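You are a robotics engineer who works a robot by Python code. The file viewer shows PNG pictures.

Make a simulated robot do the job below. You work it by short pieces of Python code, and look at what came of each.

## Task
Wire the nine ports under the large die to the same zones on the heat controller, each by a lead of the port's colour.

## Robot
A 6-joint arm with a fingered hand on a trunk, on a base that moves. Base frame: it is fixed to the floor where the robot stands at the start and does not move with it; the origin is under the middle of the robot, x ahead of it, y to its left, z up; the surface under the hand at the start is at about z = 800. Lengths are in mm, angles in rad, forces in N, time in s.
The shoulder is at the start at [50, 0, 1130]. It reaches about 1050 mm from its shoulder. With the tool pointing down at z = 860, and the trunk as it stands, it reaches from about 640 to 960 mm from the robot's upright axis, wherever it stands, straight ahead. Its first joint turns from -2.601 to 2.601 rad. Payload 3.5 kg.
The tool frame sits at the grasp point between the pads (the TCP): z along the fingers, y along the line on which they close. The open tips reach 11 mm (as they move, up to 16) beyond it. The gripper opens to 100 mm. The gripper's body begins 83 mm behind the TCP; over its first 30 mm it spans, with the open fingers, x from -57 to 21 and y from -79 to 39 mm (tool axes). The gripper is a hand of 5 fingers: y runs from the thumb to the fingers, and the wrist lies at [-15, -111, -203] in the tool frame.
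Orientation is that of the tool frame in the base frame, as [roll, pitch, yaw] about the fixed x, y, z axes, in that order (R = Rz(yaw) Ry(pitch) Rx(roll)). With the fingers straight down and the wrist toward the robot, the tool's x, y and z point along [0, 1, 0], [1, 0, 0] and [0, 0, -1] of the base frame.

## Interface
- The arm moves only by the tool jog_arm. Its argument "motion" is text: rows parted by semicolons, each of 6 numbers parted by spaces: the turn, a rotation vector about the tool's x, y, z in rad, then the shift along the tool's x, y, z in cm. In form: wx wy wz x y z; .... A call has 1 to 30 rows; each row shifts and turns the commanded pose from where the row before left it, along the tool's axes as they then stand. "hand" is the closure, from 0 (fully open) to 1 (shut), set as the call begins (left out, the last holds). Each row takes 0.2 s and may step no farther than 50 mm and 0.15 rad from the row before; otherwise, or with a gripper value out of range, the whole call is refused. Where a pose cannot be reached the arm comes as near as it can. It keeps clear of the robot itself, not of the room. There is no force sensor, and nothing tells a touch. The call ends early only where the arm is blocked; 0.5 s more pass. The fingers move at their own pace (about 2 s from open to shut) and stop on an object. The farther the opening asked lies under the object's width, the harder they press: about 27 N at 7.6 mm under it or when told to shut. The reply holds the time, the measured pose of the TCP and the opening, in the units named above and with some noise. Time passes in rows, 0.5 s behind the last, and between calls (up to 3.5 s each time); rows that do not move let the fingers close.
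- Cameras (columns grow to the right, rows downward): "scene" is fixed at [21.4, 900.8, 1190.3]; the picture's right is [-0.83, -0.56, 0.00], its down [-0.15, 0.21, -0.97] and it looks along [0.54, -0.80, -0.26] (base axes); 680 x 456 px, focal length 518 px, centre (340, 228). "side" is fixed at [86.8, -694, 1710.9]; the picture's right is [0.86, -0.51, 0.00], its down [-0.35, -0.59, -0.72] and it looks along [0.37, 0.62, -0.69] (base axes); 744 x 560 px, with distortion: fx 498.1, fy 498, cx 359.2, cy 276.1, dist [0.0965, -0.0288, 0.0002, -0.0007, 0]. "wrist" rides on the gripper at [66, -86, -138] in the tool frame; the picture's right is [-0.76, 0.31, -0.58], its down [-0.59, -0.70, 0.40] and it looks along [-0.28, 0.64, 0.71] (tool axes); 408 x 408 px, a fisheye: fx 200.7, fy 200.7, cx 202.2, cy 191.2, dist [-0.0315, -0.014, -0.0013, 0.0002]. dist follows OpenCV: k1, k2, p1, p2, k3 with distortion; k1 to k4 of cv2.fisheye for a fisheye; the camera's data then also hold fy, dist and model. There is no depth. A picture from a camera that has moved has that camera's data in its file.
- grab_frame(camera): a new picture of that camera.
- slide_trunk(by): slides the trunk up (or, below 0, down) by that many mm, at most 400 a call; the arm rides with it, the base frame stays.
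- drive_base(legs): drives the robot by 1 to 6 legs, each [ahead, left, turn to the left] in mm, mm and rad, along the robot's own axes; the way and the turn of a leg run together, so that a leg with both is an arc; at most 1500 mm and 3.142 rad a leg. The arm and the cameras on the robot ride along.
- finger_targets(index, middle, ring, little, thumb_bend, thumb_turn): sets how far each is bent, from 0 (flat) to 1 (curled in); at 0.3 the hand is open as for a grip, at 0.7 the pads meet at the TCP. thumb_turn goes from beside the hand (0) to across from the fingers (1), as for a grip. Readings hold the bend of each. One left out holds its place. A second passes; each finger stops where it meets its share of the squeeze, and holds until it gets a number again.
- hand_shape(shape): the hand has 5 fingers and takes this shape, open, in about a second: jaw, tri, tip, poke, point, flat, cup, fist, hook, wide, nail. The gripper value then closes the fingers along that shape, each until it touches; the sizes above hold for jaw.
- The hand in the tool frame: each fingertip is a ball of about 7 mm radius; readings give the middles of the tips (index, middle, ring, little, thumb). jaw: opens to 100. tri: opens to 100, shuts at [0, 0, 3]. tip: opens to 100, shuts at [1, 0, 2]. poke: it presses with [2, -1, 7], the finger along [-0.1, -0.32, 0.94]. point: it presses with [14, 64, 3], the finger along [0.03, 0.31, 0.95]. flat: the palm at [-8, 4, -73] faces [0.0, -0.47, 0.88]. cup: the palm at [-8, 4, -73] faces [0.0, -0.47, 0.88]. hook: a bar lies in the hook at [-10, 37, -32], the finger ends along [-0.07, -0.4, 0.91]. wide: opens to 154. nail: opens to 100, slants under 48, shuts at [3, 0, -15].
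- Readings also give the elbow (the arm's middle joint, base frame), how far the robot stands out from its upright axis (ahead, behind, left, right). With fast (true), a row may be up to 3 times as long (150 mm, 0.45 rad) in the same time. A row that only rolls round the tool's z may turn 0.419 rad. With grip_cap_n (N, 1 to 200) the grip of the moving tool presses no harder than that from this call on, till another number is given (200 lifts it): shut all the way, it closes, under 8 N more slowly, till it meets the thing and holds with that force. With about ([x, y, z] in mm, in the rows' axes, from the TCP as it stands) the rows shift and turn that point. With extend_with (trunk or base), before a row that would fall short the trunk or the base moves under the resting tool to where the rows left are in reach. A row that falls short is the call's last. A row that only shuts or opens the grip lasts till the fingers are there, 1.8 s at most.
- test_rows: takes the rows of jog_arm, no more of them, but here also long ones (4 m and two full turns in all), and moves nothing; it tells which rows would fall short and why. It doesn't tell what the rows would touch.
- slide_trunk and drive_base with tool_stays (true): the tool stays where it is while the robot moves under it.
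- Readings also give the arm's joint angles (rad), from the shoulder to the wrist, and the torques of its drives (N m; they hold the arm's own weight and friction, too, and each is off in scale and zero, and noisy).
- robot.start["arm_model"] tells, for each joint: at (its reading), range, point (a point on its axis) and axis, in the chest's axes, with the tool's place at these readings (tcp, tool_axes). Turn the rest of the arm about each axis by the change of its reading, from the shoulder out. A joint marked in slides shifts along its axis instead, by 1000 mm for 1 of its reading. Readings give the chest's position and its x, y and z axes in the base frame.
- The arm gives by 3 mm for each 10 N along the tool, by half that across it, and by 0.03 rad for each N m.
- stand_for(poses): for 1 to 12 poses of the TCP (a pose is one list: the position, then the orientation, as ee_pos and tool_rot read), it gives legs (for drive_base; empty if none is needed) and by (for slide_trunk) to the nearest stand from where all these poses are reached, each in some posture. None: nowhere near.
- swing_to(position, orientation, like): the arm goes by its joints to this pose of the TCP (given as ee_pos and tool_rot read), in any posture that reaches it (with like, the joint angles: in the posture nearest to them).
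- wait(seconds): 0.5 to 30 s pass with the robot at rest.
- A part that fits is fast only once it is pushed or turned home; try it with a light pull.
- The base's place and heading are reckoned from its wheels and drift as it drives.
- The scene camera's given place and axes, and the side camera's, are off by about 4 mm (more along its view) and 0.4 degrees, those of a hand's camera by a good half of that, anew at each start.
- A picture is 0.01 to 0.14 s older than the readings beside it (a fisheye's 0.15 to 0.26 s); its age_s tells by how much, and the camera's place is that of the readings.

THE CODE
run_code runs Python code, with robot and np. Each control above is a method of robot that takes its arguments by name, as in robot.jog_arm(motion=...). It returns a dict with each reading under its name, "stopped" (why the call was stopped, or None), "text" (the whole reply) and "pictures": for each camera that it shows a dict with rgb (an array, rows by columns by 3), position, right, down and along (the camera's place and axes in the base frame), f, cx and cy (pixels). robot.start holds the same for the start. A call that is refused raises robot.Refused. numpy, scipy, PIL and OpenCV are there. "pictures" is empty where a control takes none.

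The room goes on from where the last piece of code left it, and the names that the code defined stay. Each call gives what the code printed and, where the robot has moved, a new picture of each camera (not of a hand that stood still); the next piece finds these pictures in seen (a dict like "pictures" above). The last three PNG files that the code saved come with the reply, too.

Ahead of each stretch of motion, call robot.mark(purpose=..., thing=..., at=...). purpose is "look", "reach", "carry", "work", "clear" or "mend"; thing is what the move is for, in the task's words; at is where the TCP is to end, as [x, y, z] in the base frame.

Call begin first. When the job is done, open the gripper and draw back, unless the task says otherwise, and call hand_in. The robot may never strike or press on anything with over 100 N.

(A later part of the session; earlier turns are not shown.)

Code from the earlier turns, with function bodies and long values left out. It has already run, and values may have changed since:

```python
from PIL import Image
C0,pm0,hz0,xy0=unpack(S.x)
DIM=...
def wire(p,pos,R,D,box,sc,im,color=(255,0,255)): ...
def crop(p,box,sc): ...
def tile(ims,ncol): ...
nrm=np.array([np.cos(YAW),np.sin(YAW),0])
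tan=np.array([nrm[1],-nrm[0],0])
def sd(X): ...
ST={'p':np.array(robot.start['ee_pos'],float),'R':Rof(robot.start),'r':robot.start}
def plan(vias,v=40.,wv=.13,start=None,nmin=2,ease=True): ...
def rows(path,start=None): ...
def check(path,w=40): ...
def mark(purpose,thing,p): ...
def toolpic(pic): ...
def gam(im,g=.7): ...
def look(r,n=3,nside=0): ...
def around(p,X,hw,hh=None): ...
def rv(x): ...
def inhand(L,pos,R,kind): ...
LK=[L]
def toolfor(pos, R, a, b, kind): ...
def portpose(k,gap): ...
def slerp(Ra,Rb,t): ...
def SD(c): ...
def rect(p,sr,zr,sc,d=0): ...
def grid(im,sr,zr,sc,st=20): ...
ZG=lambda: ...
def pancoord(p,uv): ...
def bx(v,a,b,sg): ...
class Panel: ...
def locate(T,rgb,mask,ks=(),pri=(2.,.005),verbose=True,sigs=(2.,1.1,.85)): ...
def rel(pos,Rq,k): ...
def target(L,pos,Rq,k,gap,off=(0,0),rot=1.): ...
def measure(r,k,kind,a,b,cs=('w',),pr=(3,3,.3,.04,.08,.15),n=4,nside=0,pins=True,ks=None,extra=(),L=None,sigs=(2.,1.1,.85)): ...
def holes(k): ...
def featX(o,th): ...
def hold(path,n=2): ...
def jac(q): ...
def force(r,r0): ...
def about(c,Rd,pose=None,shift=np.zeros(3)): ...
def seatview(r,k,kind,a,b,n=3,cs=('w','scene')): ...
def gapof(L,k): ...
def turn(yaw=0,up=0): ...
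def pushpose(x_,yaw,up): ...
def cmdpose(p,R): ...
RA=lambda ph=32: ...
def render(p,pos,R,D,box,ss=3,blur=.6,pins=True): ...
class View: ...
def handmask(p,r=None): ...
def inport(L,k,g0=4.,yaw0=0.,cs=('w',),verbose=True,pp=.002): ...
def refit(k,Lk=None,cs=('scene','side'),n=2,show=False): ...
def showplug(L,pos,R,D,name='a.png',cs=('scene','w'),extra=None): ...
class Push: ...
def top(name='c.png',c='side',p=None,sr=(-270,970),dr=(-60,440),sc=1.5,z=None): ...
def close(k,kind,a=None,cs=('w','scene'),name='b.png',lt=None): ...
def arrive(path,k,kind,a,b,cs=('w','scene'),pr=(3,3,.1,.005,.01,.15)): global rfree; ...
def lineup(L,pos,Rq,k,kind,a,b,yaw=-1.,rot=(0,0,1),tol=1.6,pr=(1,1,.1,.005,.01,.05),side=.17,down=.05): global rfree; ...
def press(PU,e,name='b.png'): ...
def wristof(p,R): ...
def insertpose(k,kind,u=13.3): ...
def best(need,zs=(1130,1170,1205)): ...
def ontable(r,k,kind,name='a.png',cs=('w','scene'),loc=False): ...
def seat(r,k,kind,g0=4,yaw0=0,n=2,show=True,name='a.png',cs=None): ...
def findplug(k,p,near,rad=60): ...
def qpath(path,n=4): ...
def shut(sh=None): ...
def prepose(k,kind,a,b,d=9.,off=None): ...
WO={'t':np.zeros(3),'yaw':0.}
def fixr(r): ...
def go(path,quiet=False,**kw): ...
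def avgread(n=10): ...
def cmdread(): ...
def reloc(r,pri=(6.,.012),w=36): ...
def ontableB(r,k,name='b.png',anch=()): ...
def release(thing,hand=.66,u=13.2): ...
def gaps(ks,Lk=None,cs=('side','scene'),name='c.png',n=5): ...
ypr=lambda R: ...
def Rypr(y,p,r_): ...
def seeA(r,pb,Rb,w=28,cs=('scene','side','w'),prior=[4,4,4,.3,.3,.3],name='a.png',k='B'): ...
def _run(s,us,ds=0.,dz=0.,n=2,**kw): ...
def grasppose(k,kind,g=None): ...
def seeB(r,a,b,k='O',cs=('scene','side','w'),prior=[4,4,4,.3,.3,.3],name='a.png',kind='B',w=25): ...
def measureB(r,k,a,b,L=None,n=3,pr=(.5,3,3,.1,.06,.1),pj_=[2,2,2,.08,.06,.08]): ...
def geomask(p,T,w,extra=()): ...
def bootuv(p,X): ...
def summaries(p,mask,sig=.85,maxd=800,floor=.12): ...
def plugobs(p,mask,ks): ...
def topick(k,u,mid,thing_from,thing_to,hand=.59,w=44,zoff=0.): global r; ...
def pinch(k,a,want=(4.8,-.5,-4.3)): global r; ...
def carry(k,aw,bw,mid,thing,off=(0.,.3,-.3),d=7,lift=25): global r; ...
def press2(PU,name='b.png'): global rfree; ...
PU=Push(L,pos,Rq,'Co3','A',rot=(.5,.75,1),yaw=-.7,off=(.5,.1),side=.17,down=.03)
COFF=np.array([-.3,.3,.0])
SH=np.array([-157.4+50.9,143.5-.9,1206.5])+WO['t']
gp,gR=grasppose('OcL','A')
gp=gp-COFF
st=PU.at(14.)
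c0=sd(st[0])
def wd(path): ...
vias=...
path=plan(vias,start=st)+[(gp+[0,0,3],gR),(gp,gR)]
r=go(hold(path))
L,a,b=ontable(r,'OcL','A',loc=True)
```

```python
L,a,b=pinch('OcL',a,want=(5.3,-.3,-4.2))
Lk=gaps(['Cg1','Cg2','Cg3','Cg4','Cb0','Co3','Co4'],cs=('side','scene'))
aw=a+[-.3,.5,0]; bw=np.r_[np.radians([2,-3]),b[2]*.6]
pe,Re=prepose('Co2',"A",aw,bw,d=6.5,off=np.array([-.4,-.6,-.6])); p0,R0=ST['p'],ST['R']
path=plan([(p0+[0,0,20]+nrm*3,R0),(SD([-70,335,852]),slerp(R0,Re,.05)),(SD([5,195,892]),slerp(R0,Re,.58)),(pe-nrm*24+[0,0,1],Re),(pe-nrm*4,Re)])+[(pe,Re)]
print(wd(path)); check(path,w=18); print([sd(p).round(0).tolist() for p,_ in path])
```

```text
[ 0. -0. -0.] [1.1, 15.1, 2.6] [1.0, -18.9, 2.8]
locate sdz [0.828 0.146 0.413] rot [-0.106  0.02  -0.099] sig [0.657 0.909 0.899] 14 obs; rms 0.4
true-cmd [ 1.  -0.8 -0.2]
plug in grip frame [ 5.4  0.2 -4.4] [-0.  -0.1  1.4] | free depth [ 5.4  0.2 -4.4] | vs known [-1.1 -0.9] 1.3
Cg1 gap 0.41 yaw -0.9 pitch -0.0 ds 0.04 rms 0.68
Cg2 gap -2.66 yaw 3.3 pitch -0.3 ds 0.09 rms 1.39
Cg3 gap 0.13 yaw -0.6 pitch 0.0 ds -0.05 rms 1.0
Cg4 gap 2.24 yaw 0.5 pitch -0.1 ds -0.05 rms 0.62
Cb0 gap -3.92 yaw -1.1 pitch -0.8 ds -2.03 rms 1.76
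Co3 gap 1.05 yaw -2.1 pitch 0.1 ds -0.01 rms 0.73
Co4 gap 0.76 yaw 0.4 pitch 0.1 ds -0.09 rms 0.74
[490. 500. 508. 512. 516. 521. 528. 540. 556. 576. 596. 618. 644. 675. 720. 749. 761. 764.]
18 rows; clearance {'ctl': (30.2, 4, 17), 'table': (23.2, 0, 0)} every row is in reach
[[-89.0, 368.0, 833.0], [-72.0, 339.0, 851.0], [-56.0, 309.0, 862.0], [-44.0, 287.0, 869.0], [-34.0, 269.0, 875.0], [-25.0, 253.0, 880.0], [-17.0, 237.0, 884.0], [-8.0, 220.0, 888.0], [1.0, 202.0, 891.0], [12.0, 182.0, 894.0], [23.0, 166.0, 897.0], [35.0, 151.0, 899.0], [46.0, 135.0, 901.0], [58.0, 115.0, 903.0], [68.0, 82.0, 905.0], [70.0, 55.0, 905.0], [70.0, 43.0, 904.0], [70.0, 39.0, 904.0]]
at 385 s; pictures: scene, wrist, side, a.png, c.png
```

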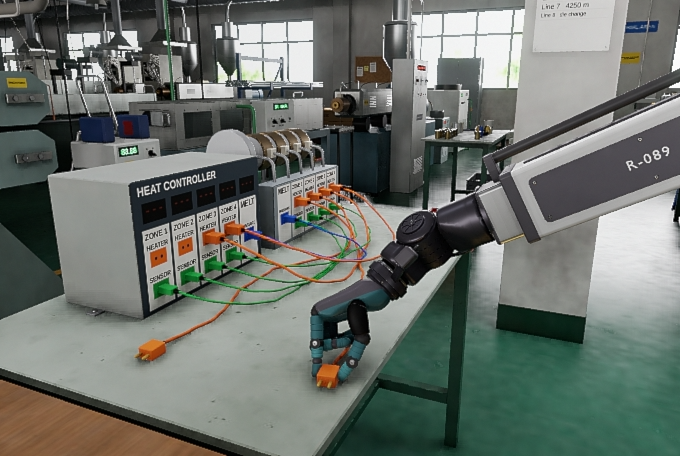

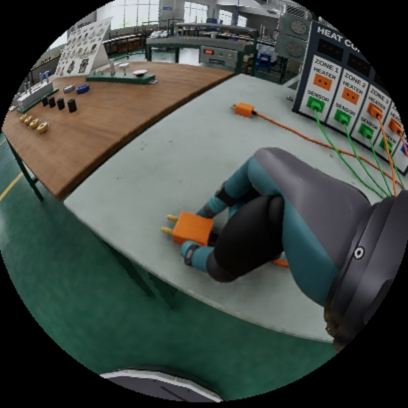

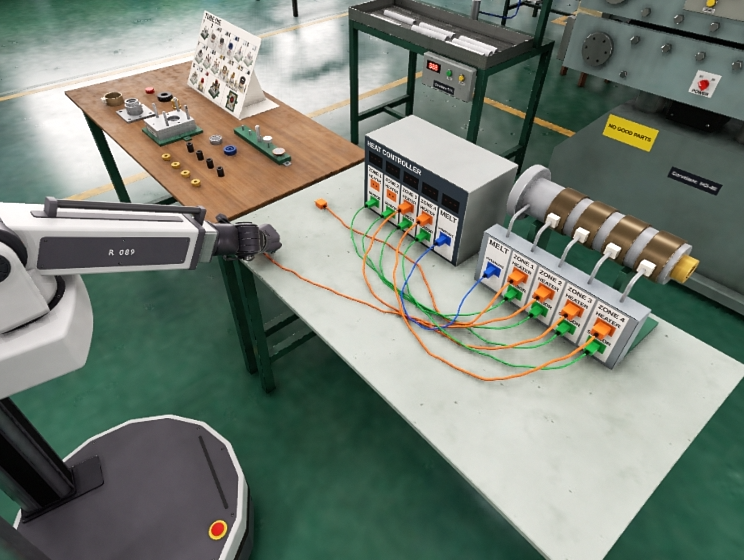

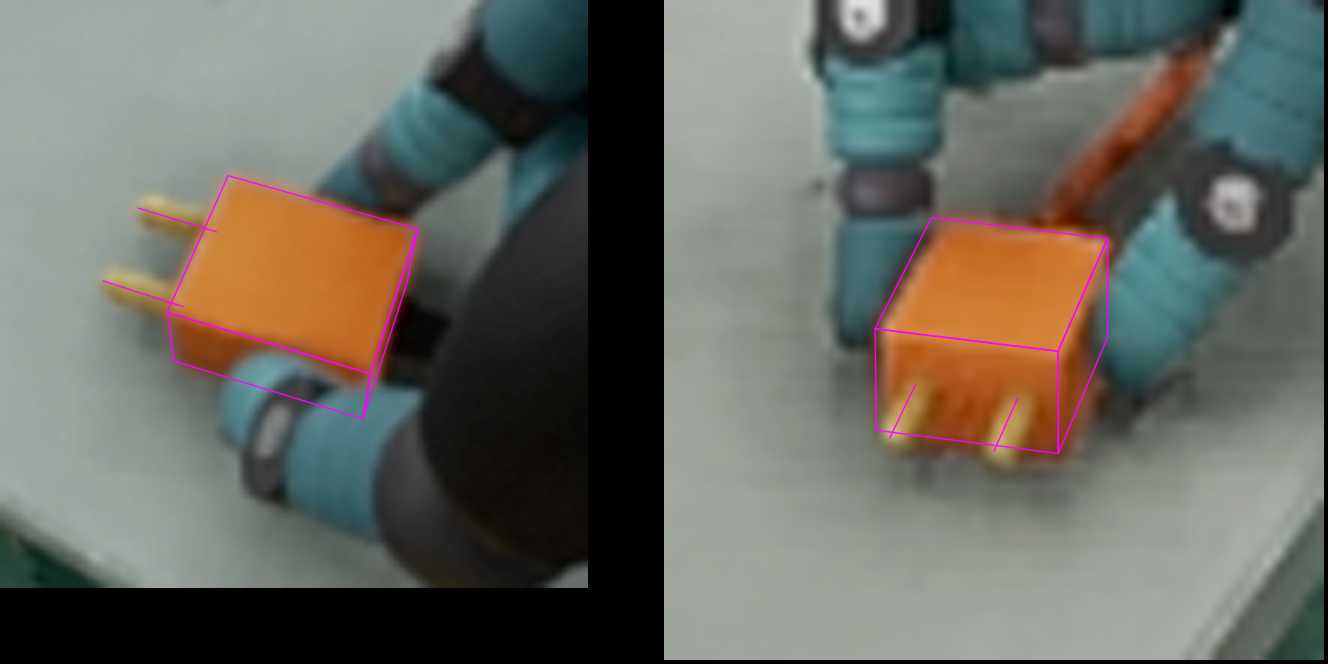

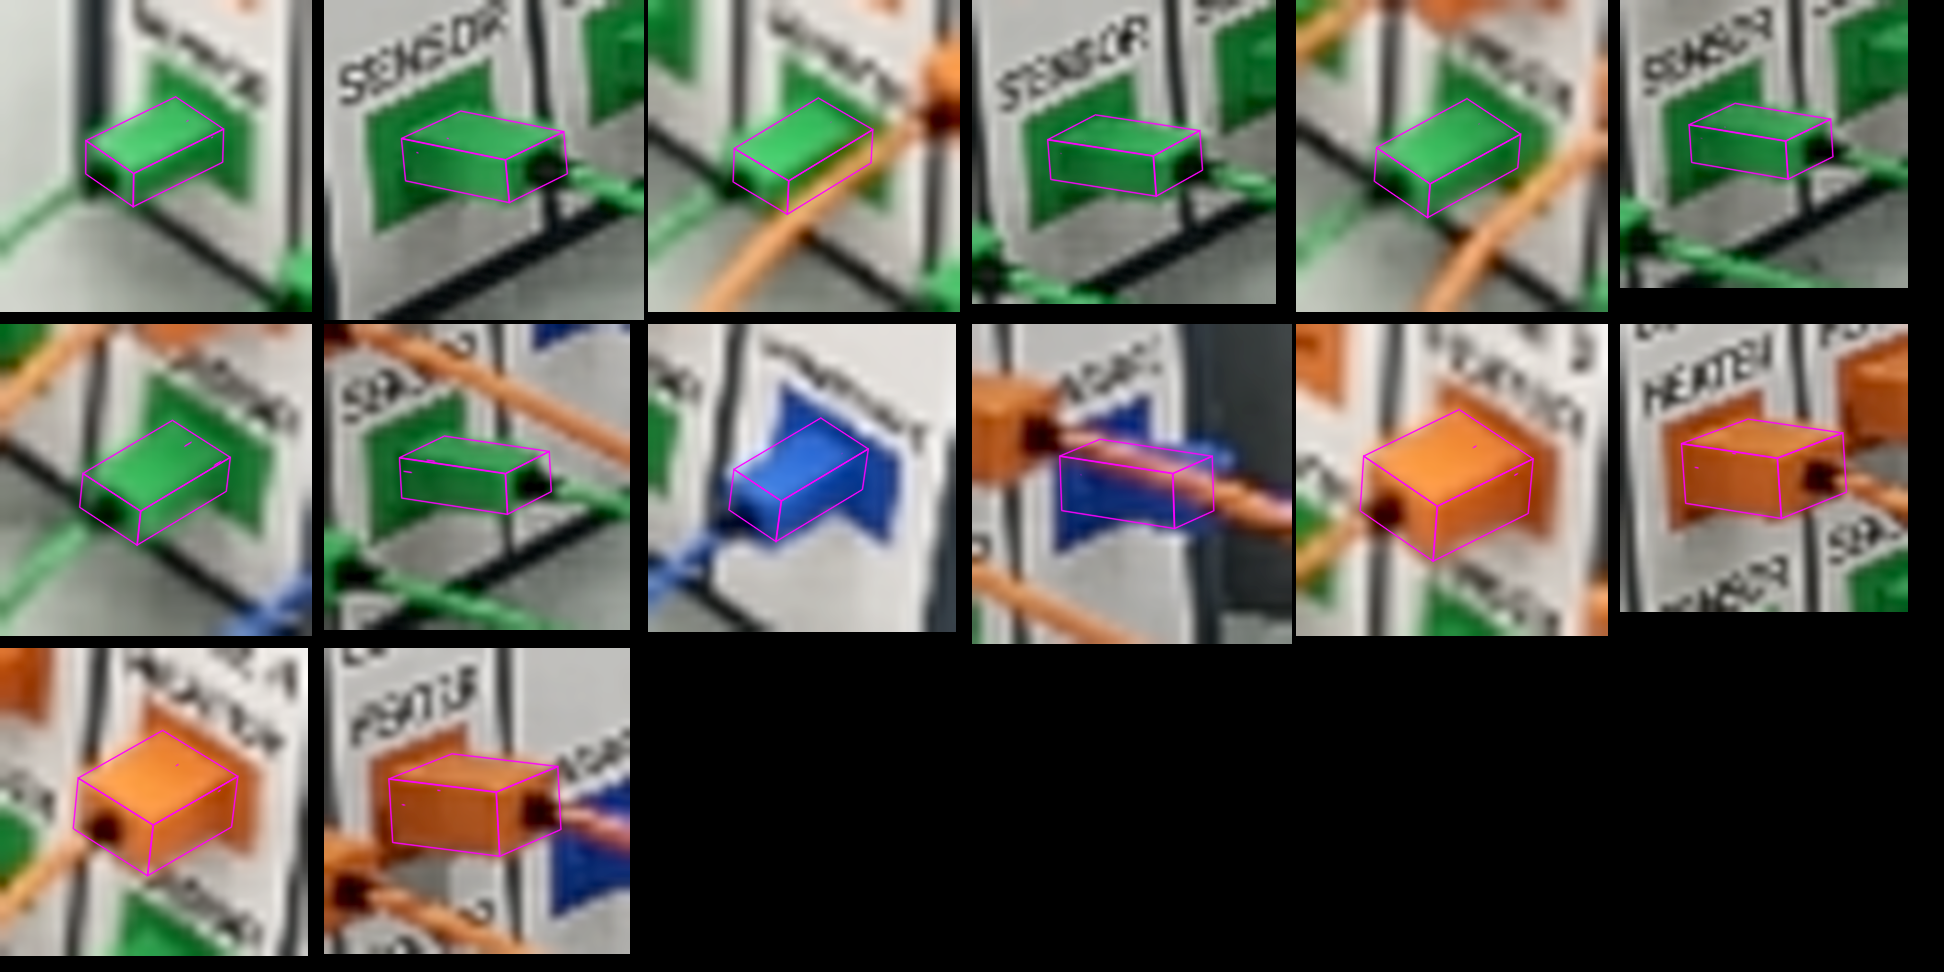

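```python
ims=[]
for i,Lx in enumerate(LK):
    if Lx.get('k') in ('Cb0','Co4','Co3') and 'T' in Lx and 'ab' in Lx:
        for j in {'Cb0':['Cg4','Cg3'],'Co4':['Cg3','Cg2','Cb0'],'Co3':['Cg2','Cg1','Co4']}[Lx['k']]:
            print(i,Lx['k'],j,end=' '); x,(pp_,RR_)=inport(Lx,j,.5,0,cs=('w',))
            if j in ('Cg4','Cg3','Cb0') and len(ims)<12:
                bb=around(Lx['w'],pp_,32); im=gam(crop(Lx['w'],bb,7),.7); wire(Lx['w'],*portpose(j,0),dict(DIM[j[1].upper()],pl=.1),bb,7,im); ims.append(im)
Image.fromarray(tile(ims,4)).save('a.png')
```

```text
128 Cb0 Cg4 gap 0.49 yaw 0.4 pitch 0.0 ds -0.47 rms 0.39
128 Cb0 Cg3 gap 0.62 yaw 0.3 pitch 0.1 ds -0.67 rms 0.42
129 Cb0 Cg4 gap 0.12 yaw 0.5 pitch 0.0 ds -0.58 rms 0.37
129 Cb0 Cg3 gap 0.28 yaw 0.5 pitch 0.1 ds -0.79 rms 0.47
130 Cb0 Cg4 gap 3.67 yaw -0.2 pitch 0.0 ds -1.17 rms 0.46
130 Cb0 Cg3 gap 2.78 yaw 0.0 pitch 0.1 ds -7.07 rms 1.22
131 Cb0 Cg4 gap 0.15 yaw 0.6 pitch 0.0 ds -0.60 rms 0.37
131 Cb0 Cg3 gap 0.31 yaw 0.4 pitch 0.1 ds -0.78 rms 0.47
132 Cb0 Cg4 gap -0.01 yaw 0.5 pitch 0.0 ds -0.61 rms 0.39
132 Cb0 Cg3 gap 0.44 yaw 0.2 pitch 0.1 ds -0.72 rms 0.47
138 Co4 Cg3 gap 0.48 yaw -0.1 pitch 0.0 ds -0.43 rms 0.37
138 Co4 Cg2 gap 0.61 yaw -0.3 pitch 0.1 ds -0.44 rms 0.41
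138 Co4 Cb0 gap 0.59 yaw -2.5 pitch -0.0 ds 0.06 rms 0.5
139 Co4 Cg3 gap 0.17 yaw -1.0 pitch 0.0 ds -0.09 rms 0.33
139 Co4 Cg2 gap 0.33 yaw -0.3 pitch 0.0 ds -0.50 rms 0.42
139 Co4 Cb0 gap 0.32 yaw -2.9 pitch -0.1 ds 0.21 rms 0.5
145 Co3 Cg2 gap 0.29 yaw -0.2 pitch 0.2 ds -0.46 rms 0.39
145 Co3 Cg1 gap 0.38 yaw -0.2 pitch 0.3 ds -0.47 rms 0.48
145 Co3 Co4 gap 0.08 yaw -0.5 pitch 0.0 ds 0.06 rms 0.85
at 385 s; pictures: a.png
```

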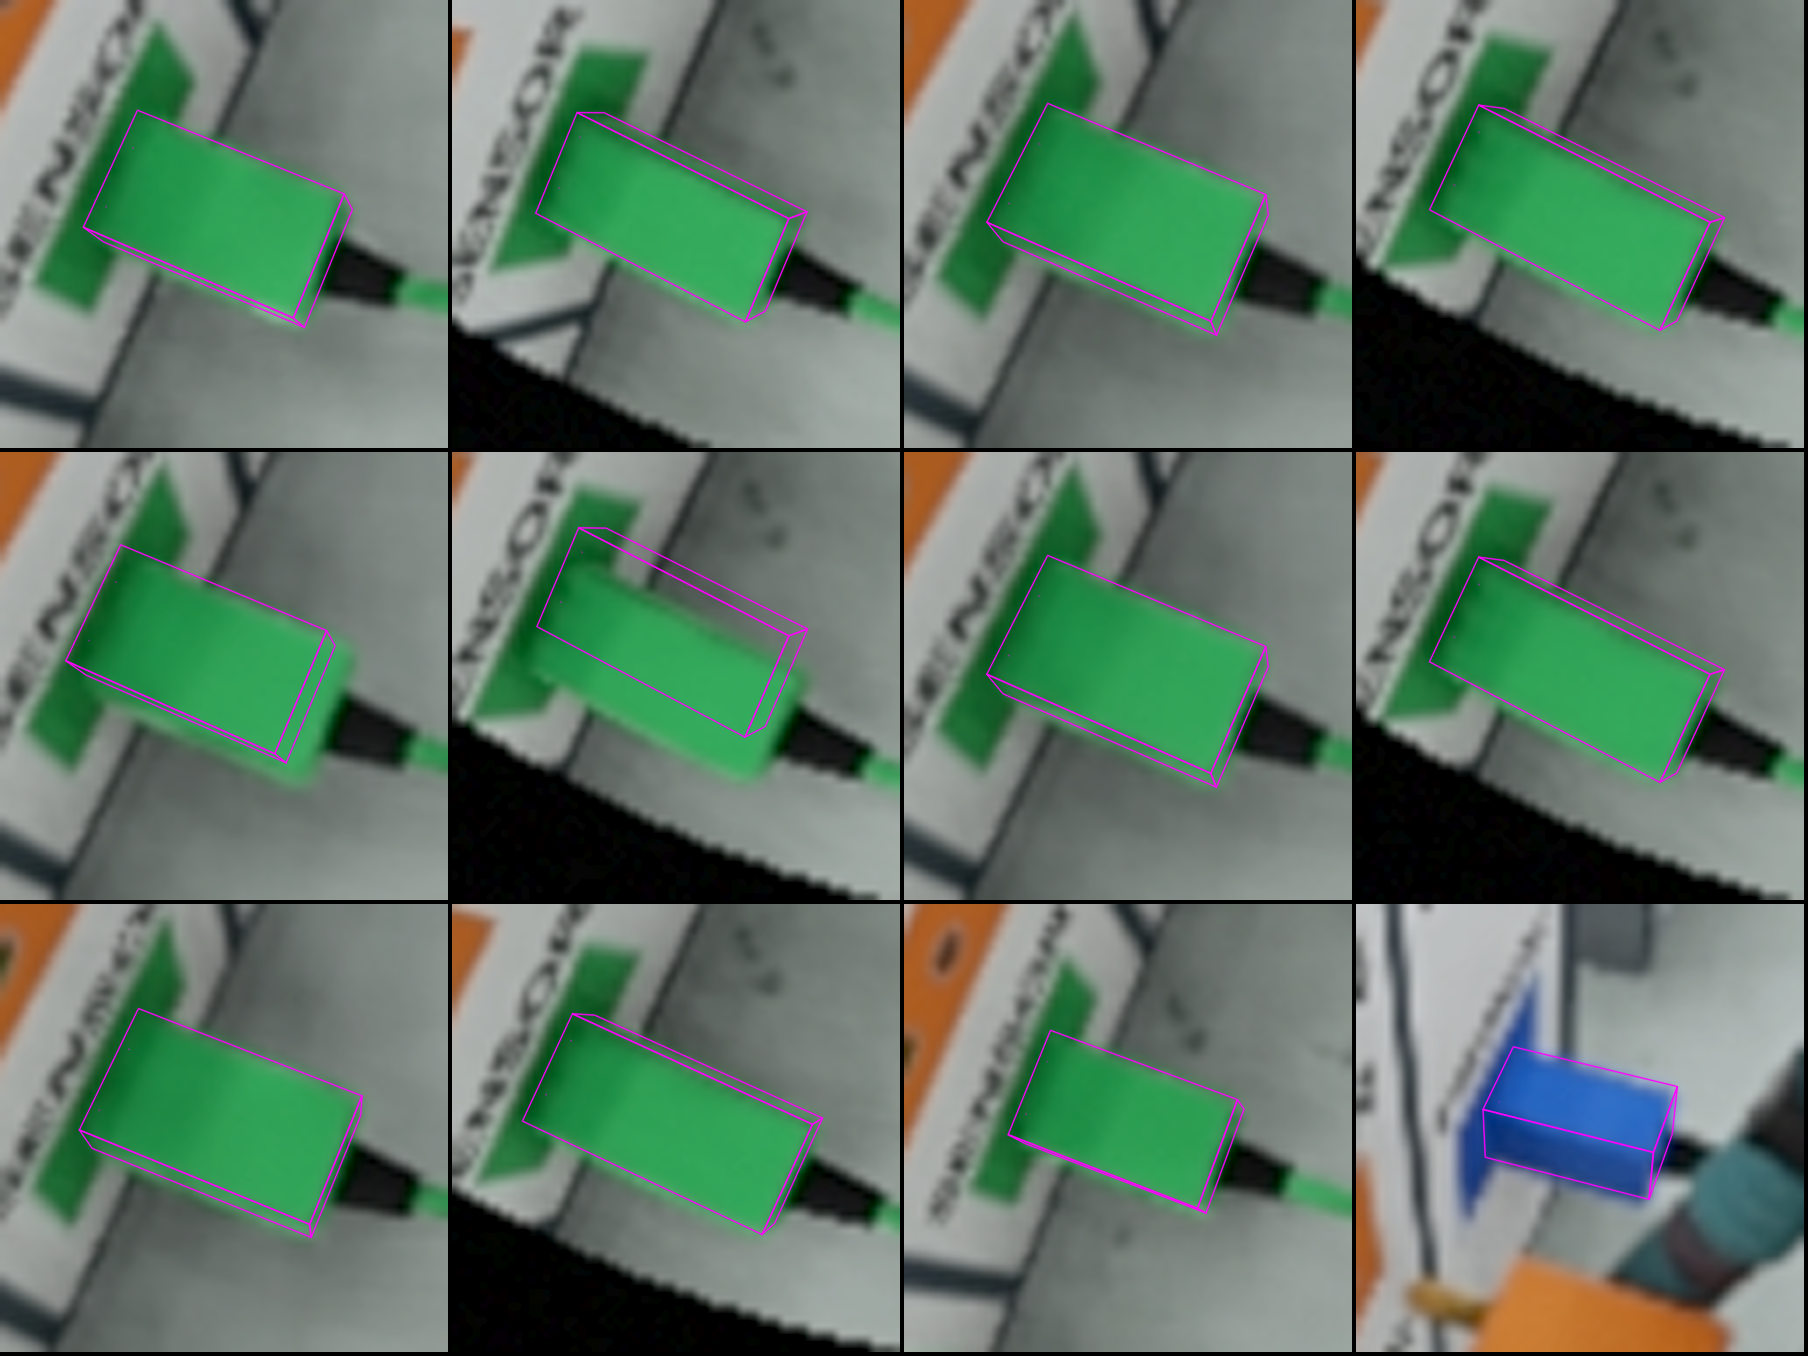

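```python
mark('carry','orange lead to controller zone 2 heater port',pe)
r,L,pos,Rq,a,b=arrive(path,'Co2','A',aw,bw,pr=(3,3,.5,.03,.06,.15))
print('Co3',end=' '); _=inport(L,'Co3',.5,0,cs=('w',))
```

```text
w 19.1 tips [1.0, 15.9, 5.0] [2.5, -19.1, 3.1] q [-0.323, 1.386, 0.0, 0.286, -0.852, -1.138, 2.19]
locate sdz [-0.169 -1.125 -0.541] rot [-0.003  0.019 -0.2  ] sig [0.057 0.061 0.101] 24 obs; rms 0.68
in hand [ 6.11  0.36 -2.91] [ 3.3 -3.9 -0.2] sig [0.07 0.17 0.26 0.01 0.01 0.  ]
pin tip ds 1.65 d 3.69 dz 0.04; roll/pitch/yaw [ 1.4 -0.7 -1.5]
free: pin tip ds 1.64 d 3.68 dz 0.11; roll/pitch/yaw [ 1.3 -0.9 -1.4] [0.058 0.132 0.184 0.006 0.006 0.004]
true-cmd [ 1.46  -0.879 -2.327]
Co3 gap 0.49 yaw -2.1 pitch 0.1 ds -0.04 rms 0.64
at 390 s; pictures: scene, wrist, side, a.png
```

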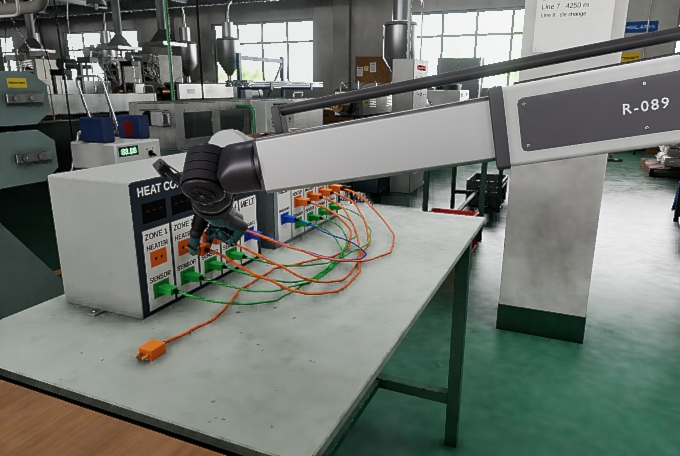

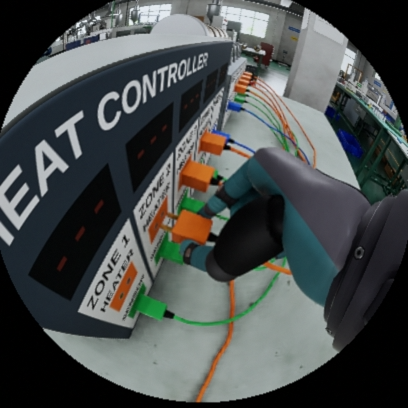

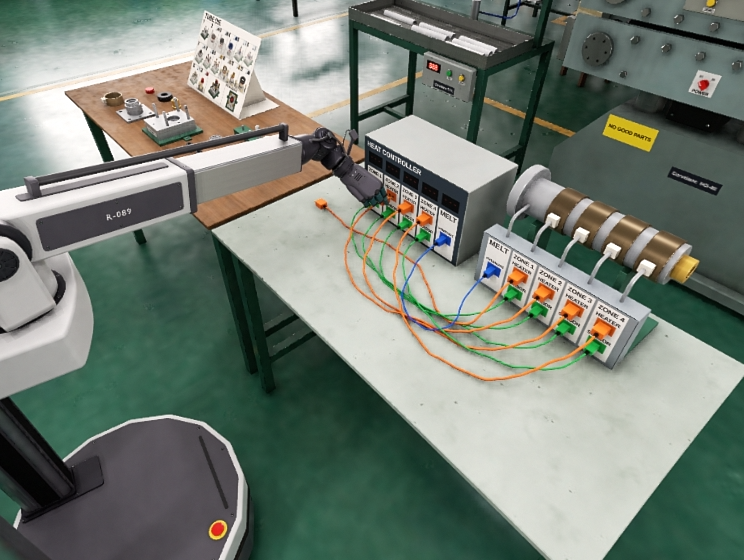

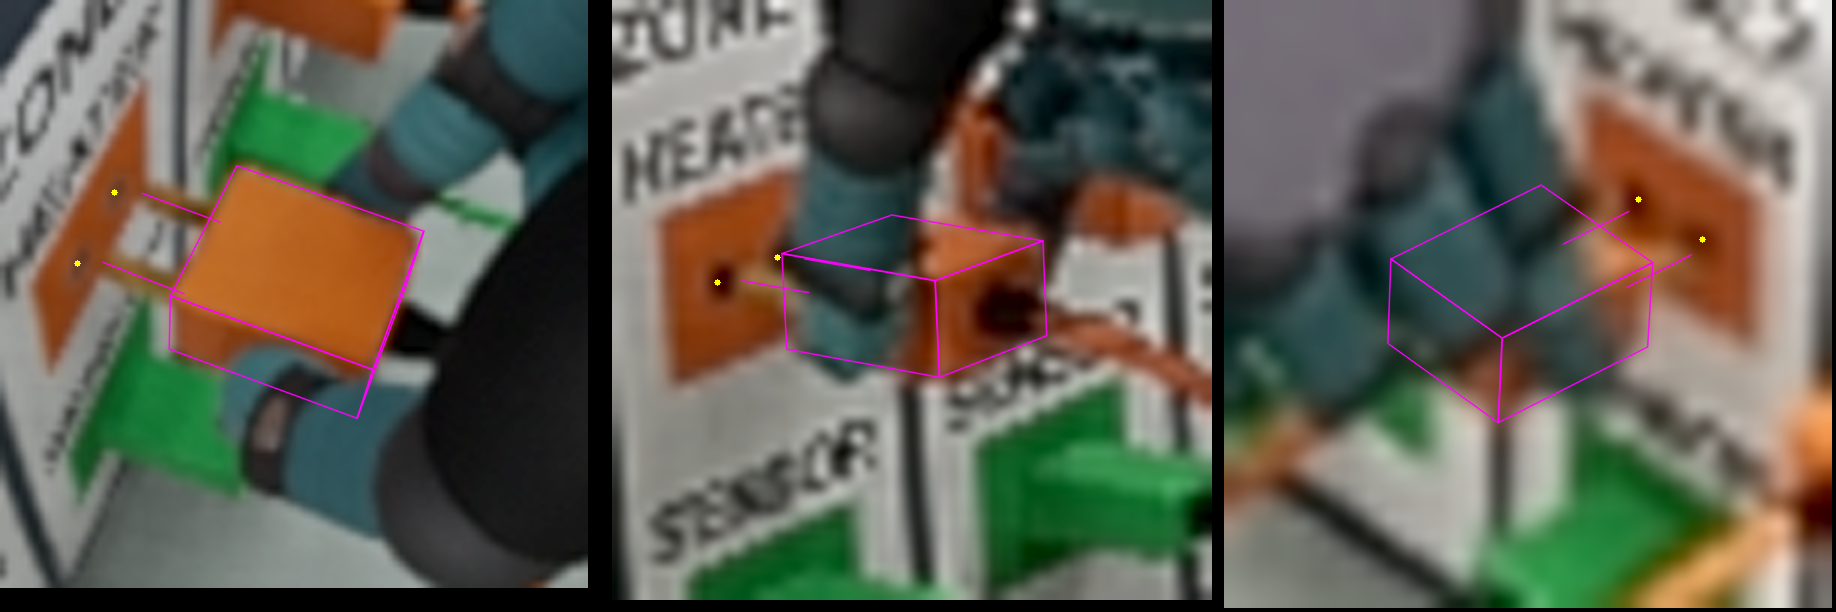

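```python
mark('work','press orange plug into controller zone 2 port',pm0['Co2']-nrm*12+[0,0,3])
PU=Push(L,pos,Rq,'Co2','A',rot=(.5,.5,.5),yaw=0,off=(.4,-.4),side=.17,down=.04)
r,L,x,ok=press2(PU); print(ok)
```

```text
u 13 F [-0.8  7.3  0.1] tips [-0.2, 16.7, 4.6] [0.8, -16.7, 2.0]
locate sdz [ 0.145  0.344 -1.331] rot [-0.016 -0.028 -0.222] sig [0.065 0.067 0.14 ] 21 obs; rms 1.05
gap 5.27 yaw 1.5 pitch 0.0 ds -0.52 rms 0.73
in hand [ 4.1 -1.2 -3.7] [ 2.5 -3.5  2.3] true-cmd [-1.4 -1.6 -0.8] tool sdz [-1.3 23.9  3.9]
u 22 F [-2.3 16.8 -0.2] tips [0.4, 18.9, 3.7] [-0.2, -16.6, 1.9]
locate sdz [-0.555  0.324 -0.121] rot [ 0.008 -0.072 -0.075] sig [0.072 0.07  0.153] 19 obs; rms 0.95
gap 0.02 yaw 1.3 pitch -0.1 ds -0.17 rms 0.68
in hand [ 2.9 -2.1 -4.2] [ 2.6 -3.8  2. ] true-cmd [-3.7 -3.3 -0.1] tool sdz [-2.1 17.5  4.2]
u 10.5 F [-1.  -5.4 -1.1] tips [0.1, 16.7, 4.6] [3.3, -17.1, 2.7]
locate sdz [-0.17  -1.554 -0.724] rot [ 0.066  0.172 -0.146] sig [0.068 0.069 0.142] 21 obs; rms 2.5
gap 0.79 yaw 0.5 pitch -0.0 ds -0.68 rms 0.76
in hand [ 5.7 -1.4 -2.7] [ 2.7 -3.4  0.6] true-cmd [ 3.7 -0.  -1.8] tool sdz [-2.1 21.1  3. ]
True
at 394 s; pictures: scene, wrist, side, b.png, a.png
```

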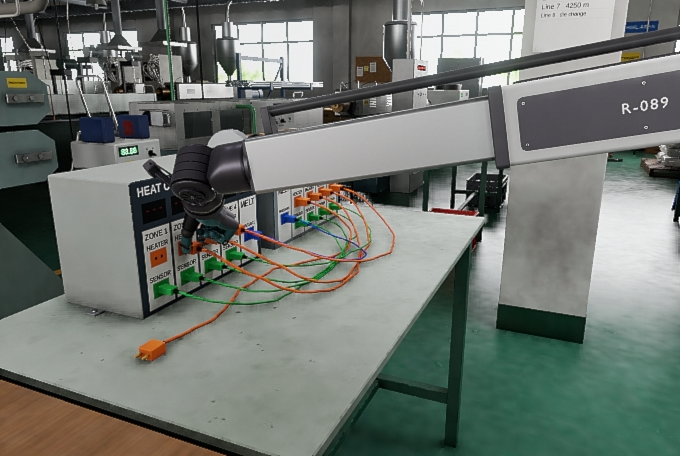

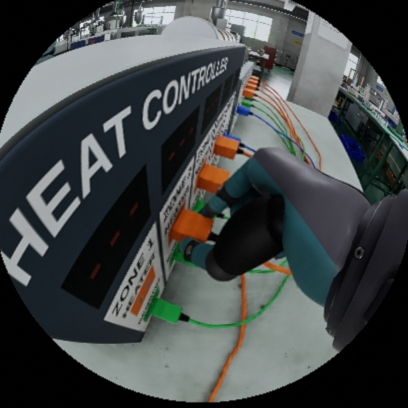

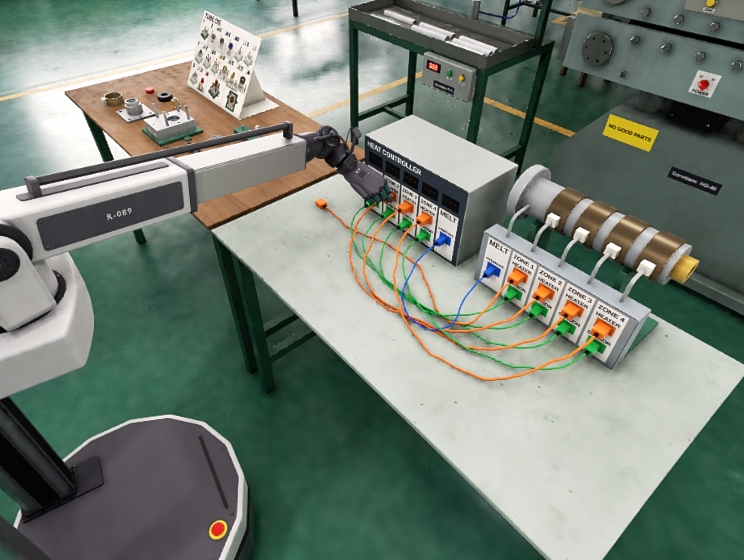

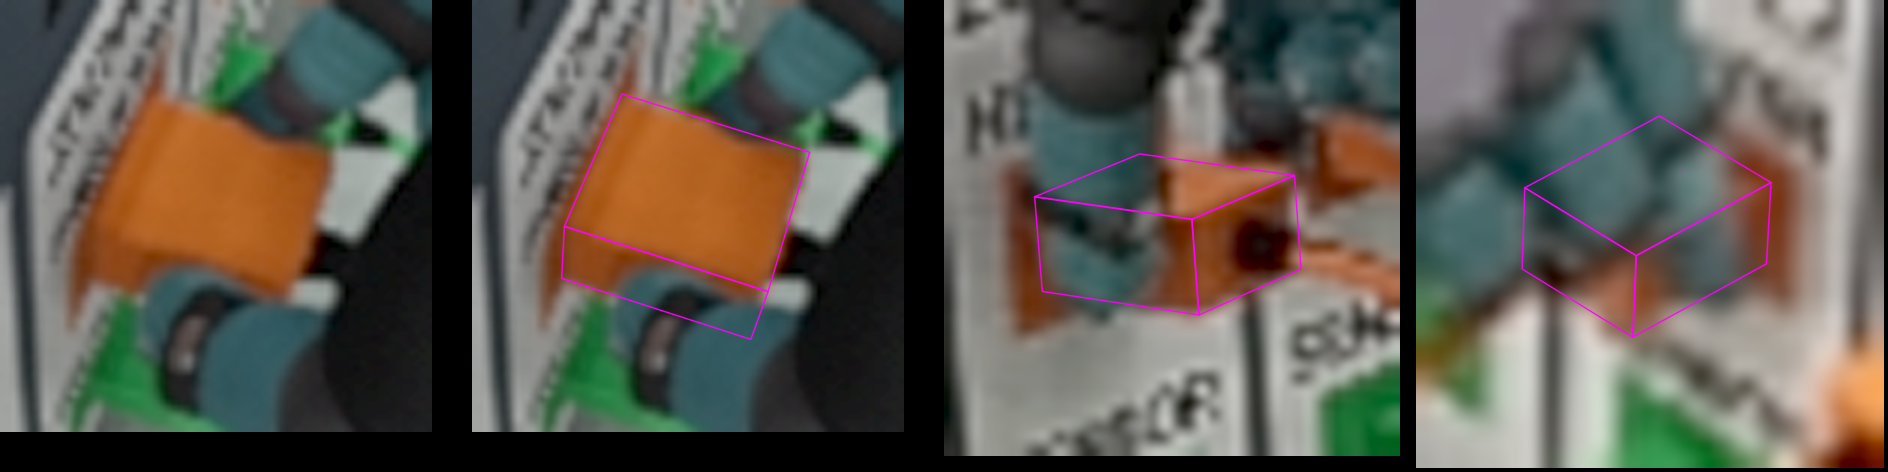

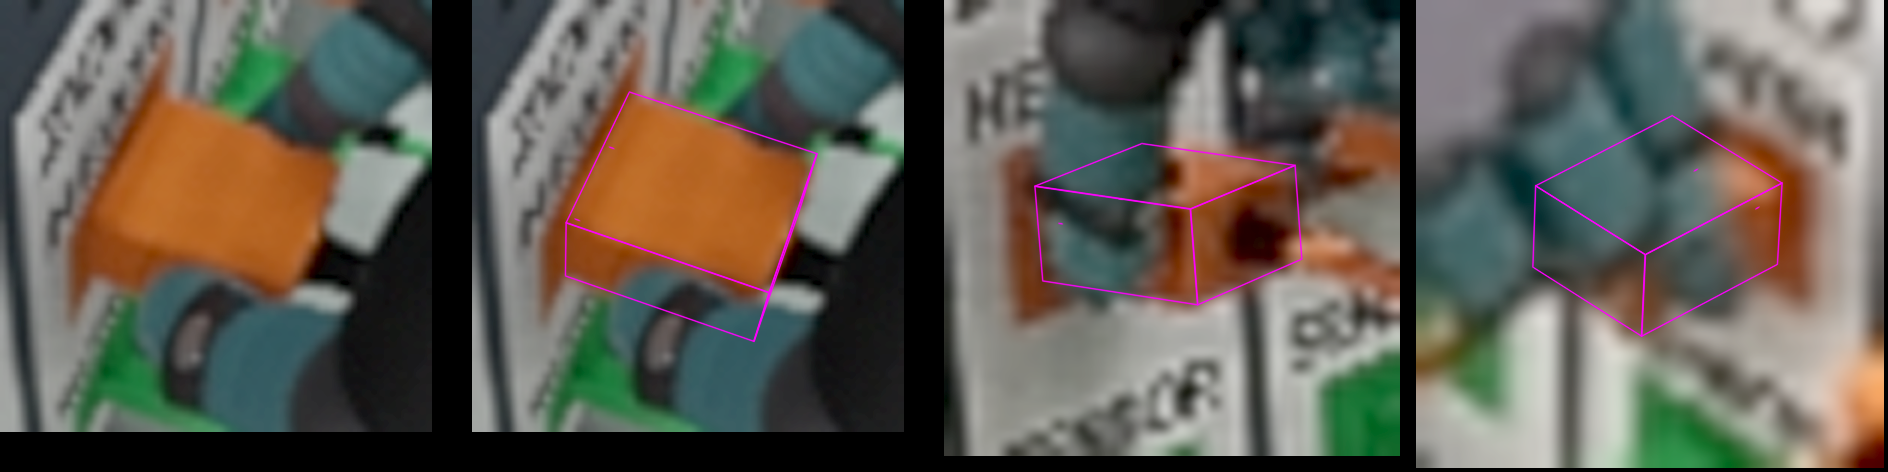

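```python
refit('OaL',n=3); COFF=np.array([.2,-.3,-.2])
L,a,b=topick('OaL',14.,[-35,115,912],'orange plug in controller zone 2 port','orange lead of zone 1, controller end')
```

```text
OaL moved [ 0.  -0.1] -0.1 now [-135.   101.8  808.8] 90.4
{'ctl': (26.5, 4, 0), 'diebox': (286.1, 5, 0), 'die': (287.4, 5, 0), 'cond': (327.2, 5, 0), 'table': (3.8, 0, 17)}
[array([ 67.,  35., 917.]), array([ 61.,  68., 923.]), array([ 47.,  84., 922.]), array([ 32.,  94., 921.]), array([ 18., 102., 919.]), array([  3., 108., 918.]), array([-12., 112., 916.]), array([-27., 115., 913.]), array([-43., 115., 910.]), array([-59., 113., 906.]), array([-76., 111., 900.]), array([-92., 109., 892.]), array([-109.,  106.,  881.]), array([-126.,  102.,  860.]), array([-130.,  102.,  834.]), array([-130.,  102.,  823.]), array([-130.,  102.,  817.]), array([-130.,  102.,  814.])]
[0.2, 27.8, 3.3] [0.3, -29.3, 3.2]
t 399.6 stopped None ee [np.float64(642.1), np.float64(473.1), np.float64(813.7)] w 35.7 q [-0.271, 1.244, 0.0, 0.246, 0.747, -0.611, -0.188] chest [-156.4, 144.6, 1206.1]
  tips [[0.2, 27.8, 3.3], [-8.8, -11.4, -31.8], [-22.6, -17.2, -40.1], [-33.1, -15.3, -48.8], [0.3, -29.3, 3.2]] bend [0.52, 0.91, 0.94, 0.96, 0.53, 1.0] tau [-0.47, 19.12, 0.74, -7.98, 0.53, 0.28, 0.27]
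  meas-cmd [ 0.1 -0.6  0.1] rot deg [-0.   -0.13 -0.09]
locate sdz [0.915 1.018 0.232] rot [-0.053  0.11  -0.168] sig [0.502 0.296 0.382] 10 obs; rms 0.66
true-cmd [-0.4 -1.2  0.2]
plug in grip frame [ 5.  -1.2 -5. ] [-0.1 -0.  -0.4] | free depth [ 5.  -1.2 -5. ] | vs known [-0.8 -0.7] -0.5
at 400 s; pictures: scene, wrist, side, a.png
```

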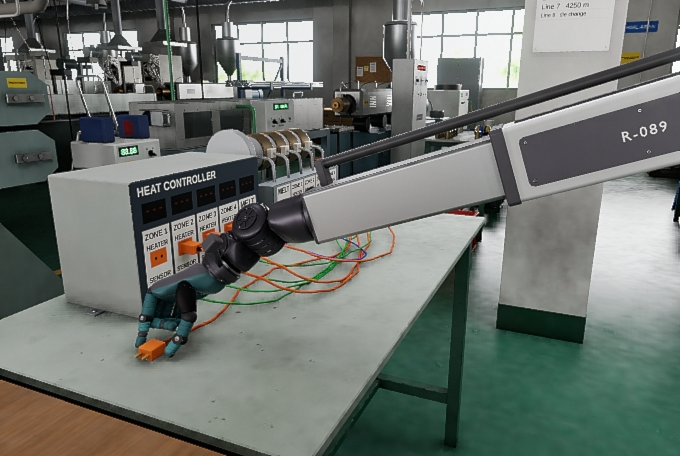

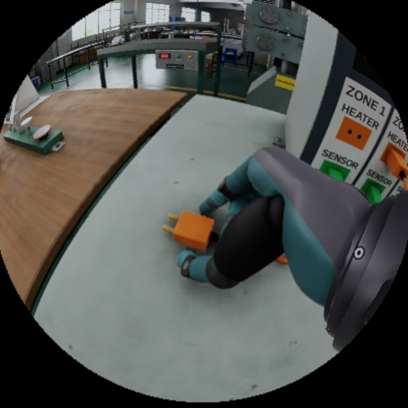

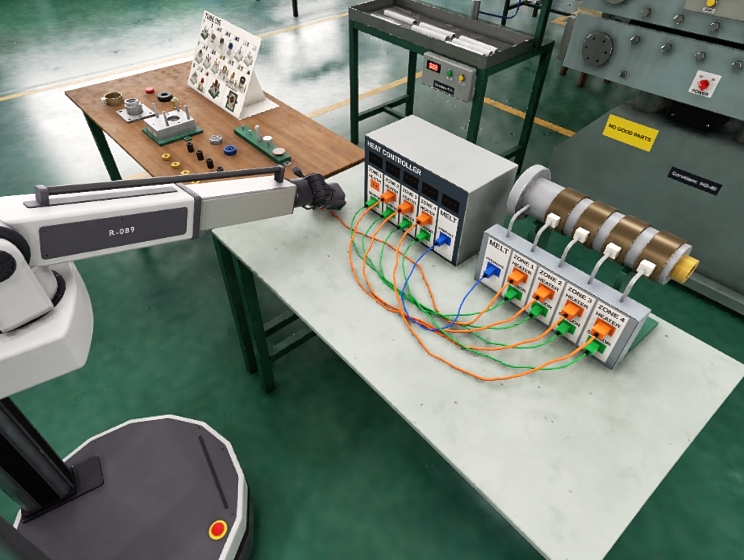

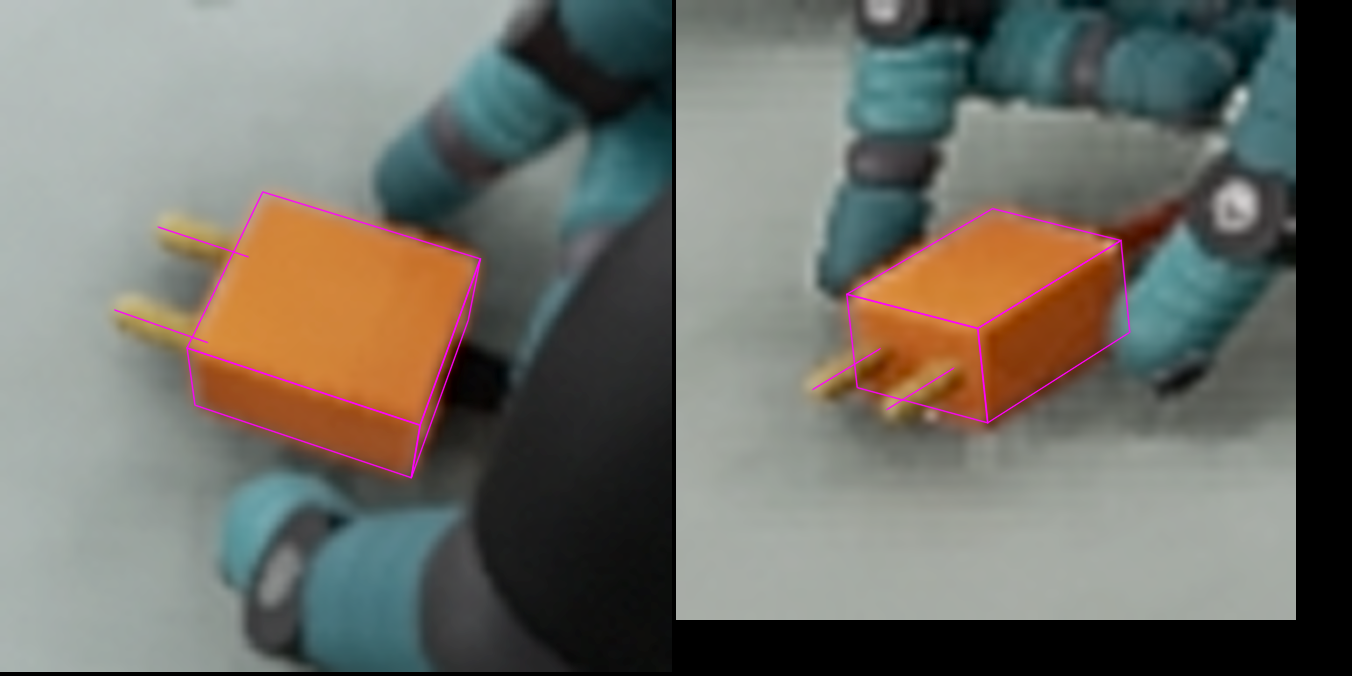

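```python
L,a,b=pinch('OaL',a,want=(5.0,-.6,-4.2))
aw=a+[0,.4,.6]; bw=np.r_[np.radians([2.8,-3.5]),b[2]*.4]
pe,Re=prepose('Co1',"A",aw,bw,d=7,off=np.array([.5,-.8,-1.2])); p0,R0=ST['p'],ST['R']
path=plan([(p0+[0,0,22]+tan*3,R0),(SD([-55,100,882]),slerp(R0,Re,.55)),(pe-nrm*22+[0,0,0],Re),(pe-nrm*4,Re)])+[(pe,Re)]
print(wd(path)); check(path,w=18); print([sd(p).round(0).tolist() for p,_ in path])
top('c.png',c='side')
```

```text
[ 0. -0. -0.] [1.3, 14.5, 3.2] [0.6, -19.4, 3.0]
locate sdz [0.846 0.949 0.37 ] rot [-0.056  0.097 -0.183] sig [0.505 0.298 0.381] 10 obs; rms 0.65
true-cmd [-0.3 -1.2  0.4]
plug in grip frame [ 5.9  1.6 -5.3] [-0.1 -0.   1.9] | free depth [ 5.9  1.6 -5.3] | vs known [0.2 1.9] 1.8
[722. 704. 691. 680. 672. 667. 665. 666. 669. 675. 685. 698. 715. 737. 763. 774. 777.]
17 rows; clearance {'ctl': (32.3, 4, 16), 'table': (22.3, 0, 0)} every row is in reach
[[-128.0, 102.0, 832.0], [-113.0, 102.0, 855.0], [-103.0, 101.0, 862.0], [-94.0, 101.0, 867.0], [-85.0, 101.0, 870.0], [-77.0, 101.0, 873.0], [-68.0, 101.0, 876.0], [-60.0, 100.0, 880.0], [-50.0, 100.0, 884.0], [-41.0, 98.0, 889.0], [-31.0, 96.0, 893.0], [-22.0, 92.0, 897.0], [-12.0, 87.0, 900.0], [-3.0, 77.0, 904.0], [1.0, 56.0, 906.0], [1.0, 45.0, 906.0], [1.0, 41.0, 906.0]]
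at 401 s; pictures: scene, wrist, side, a.png, c.png
```

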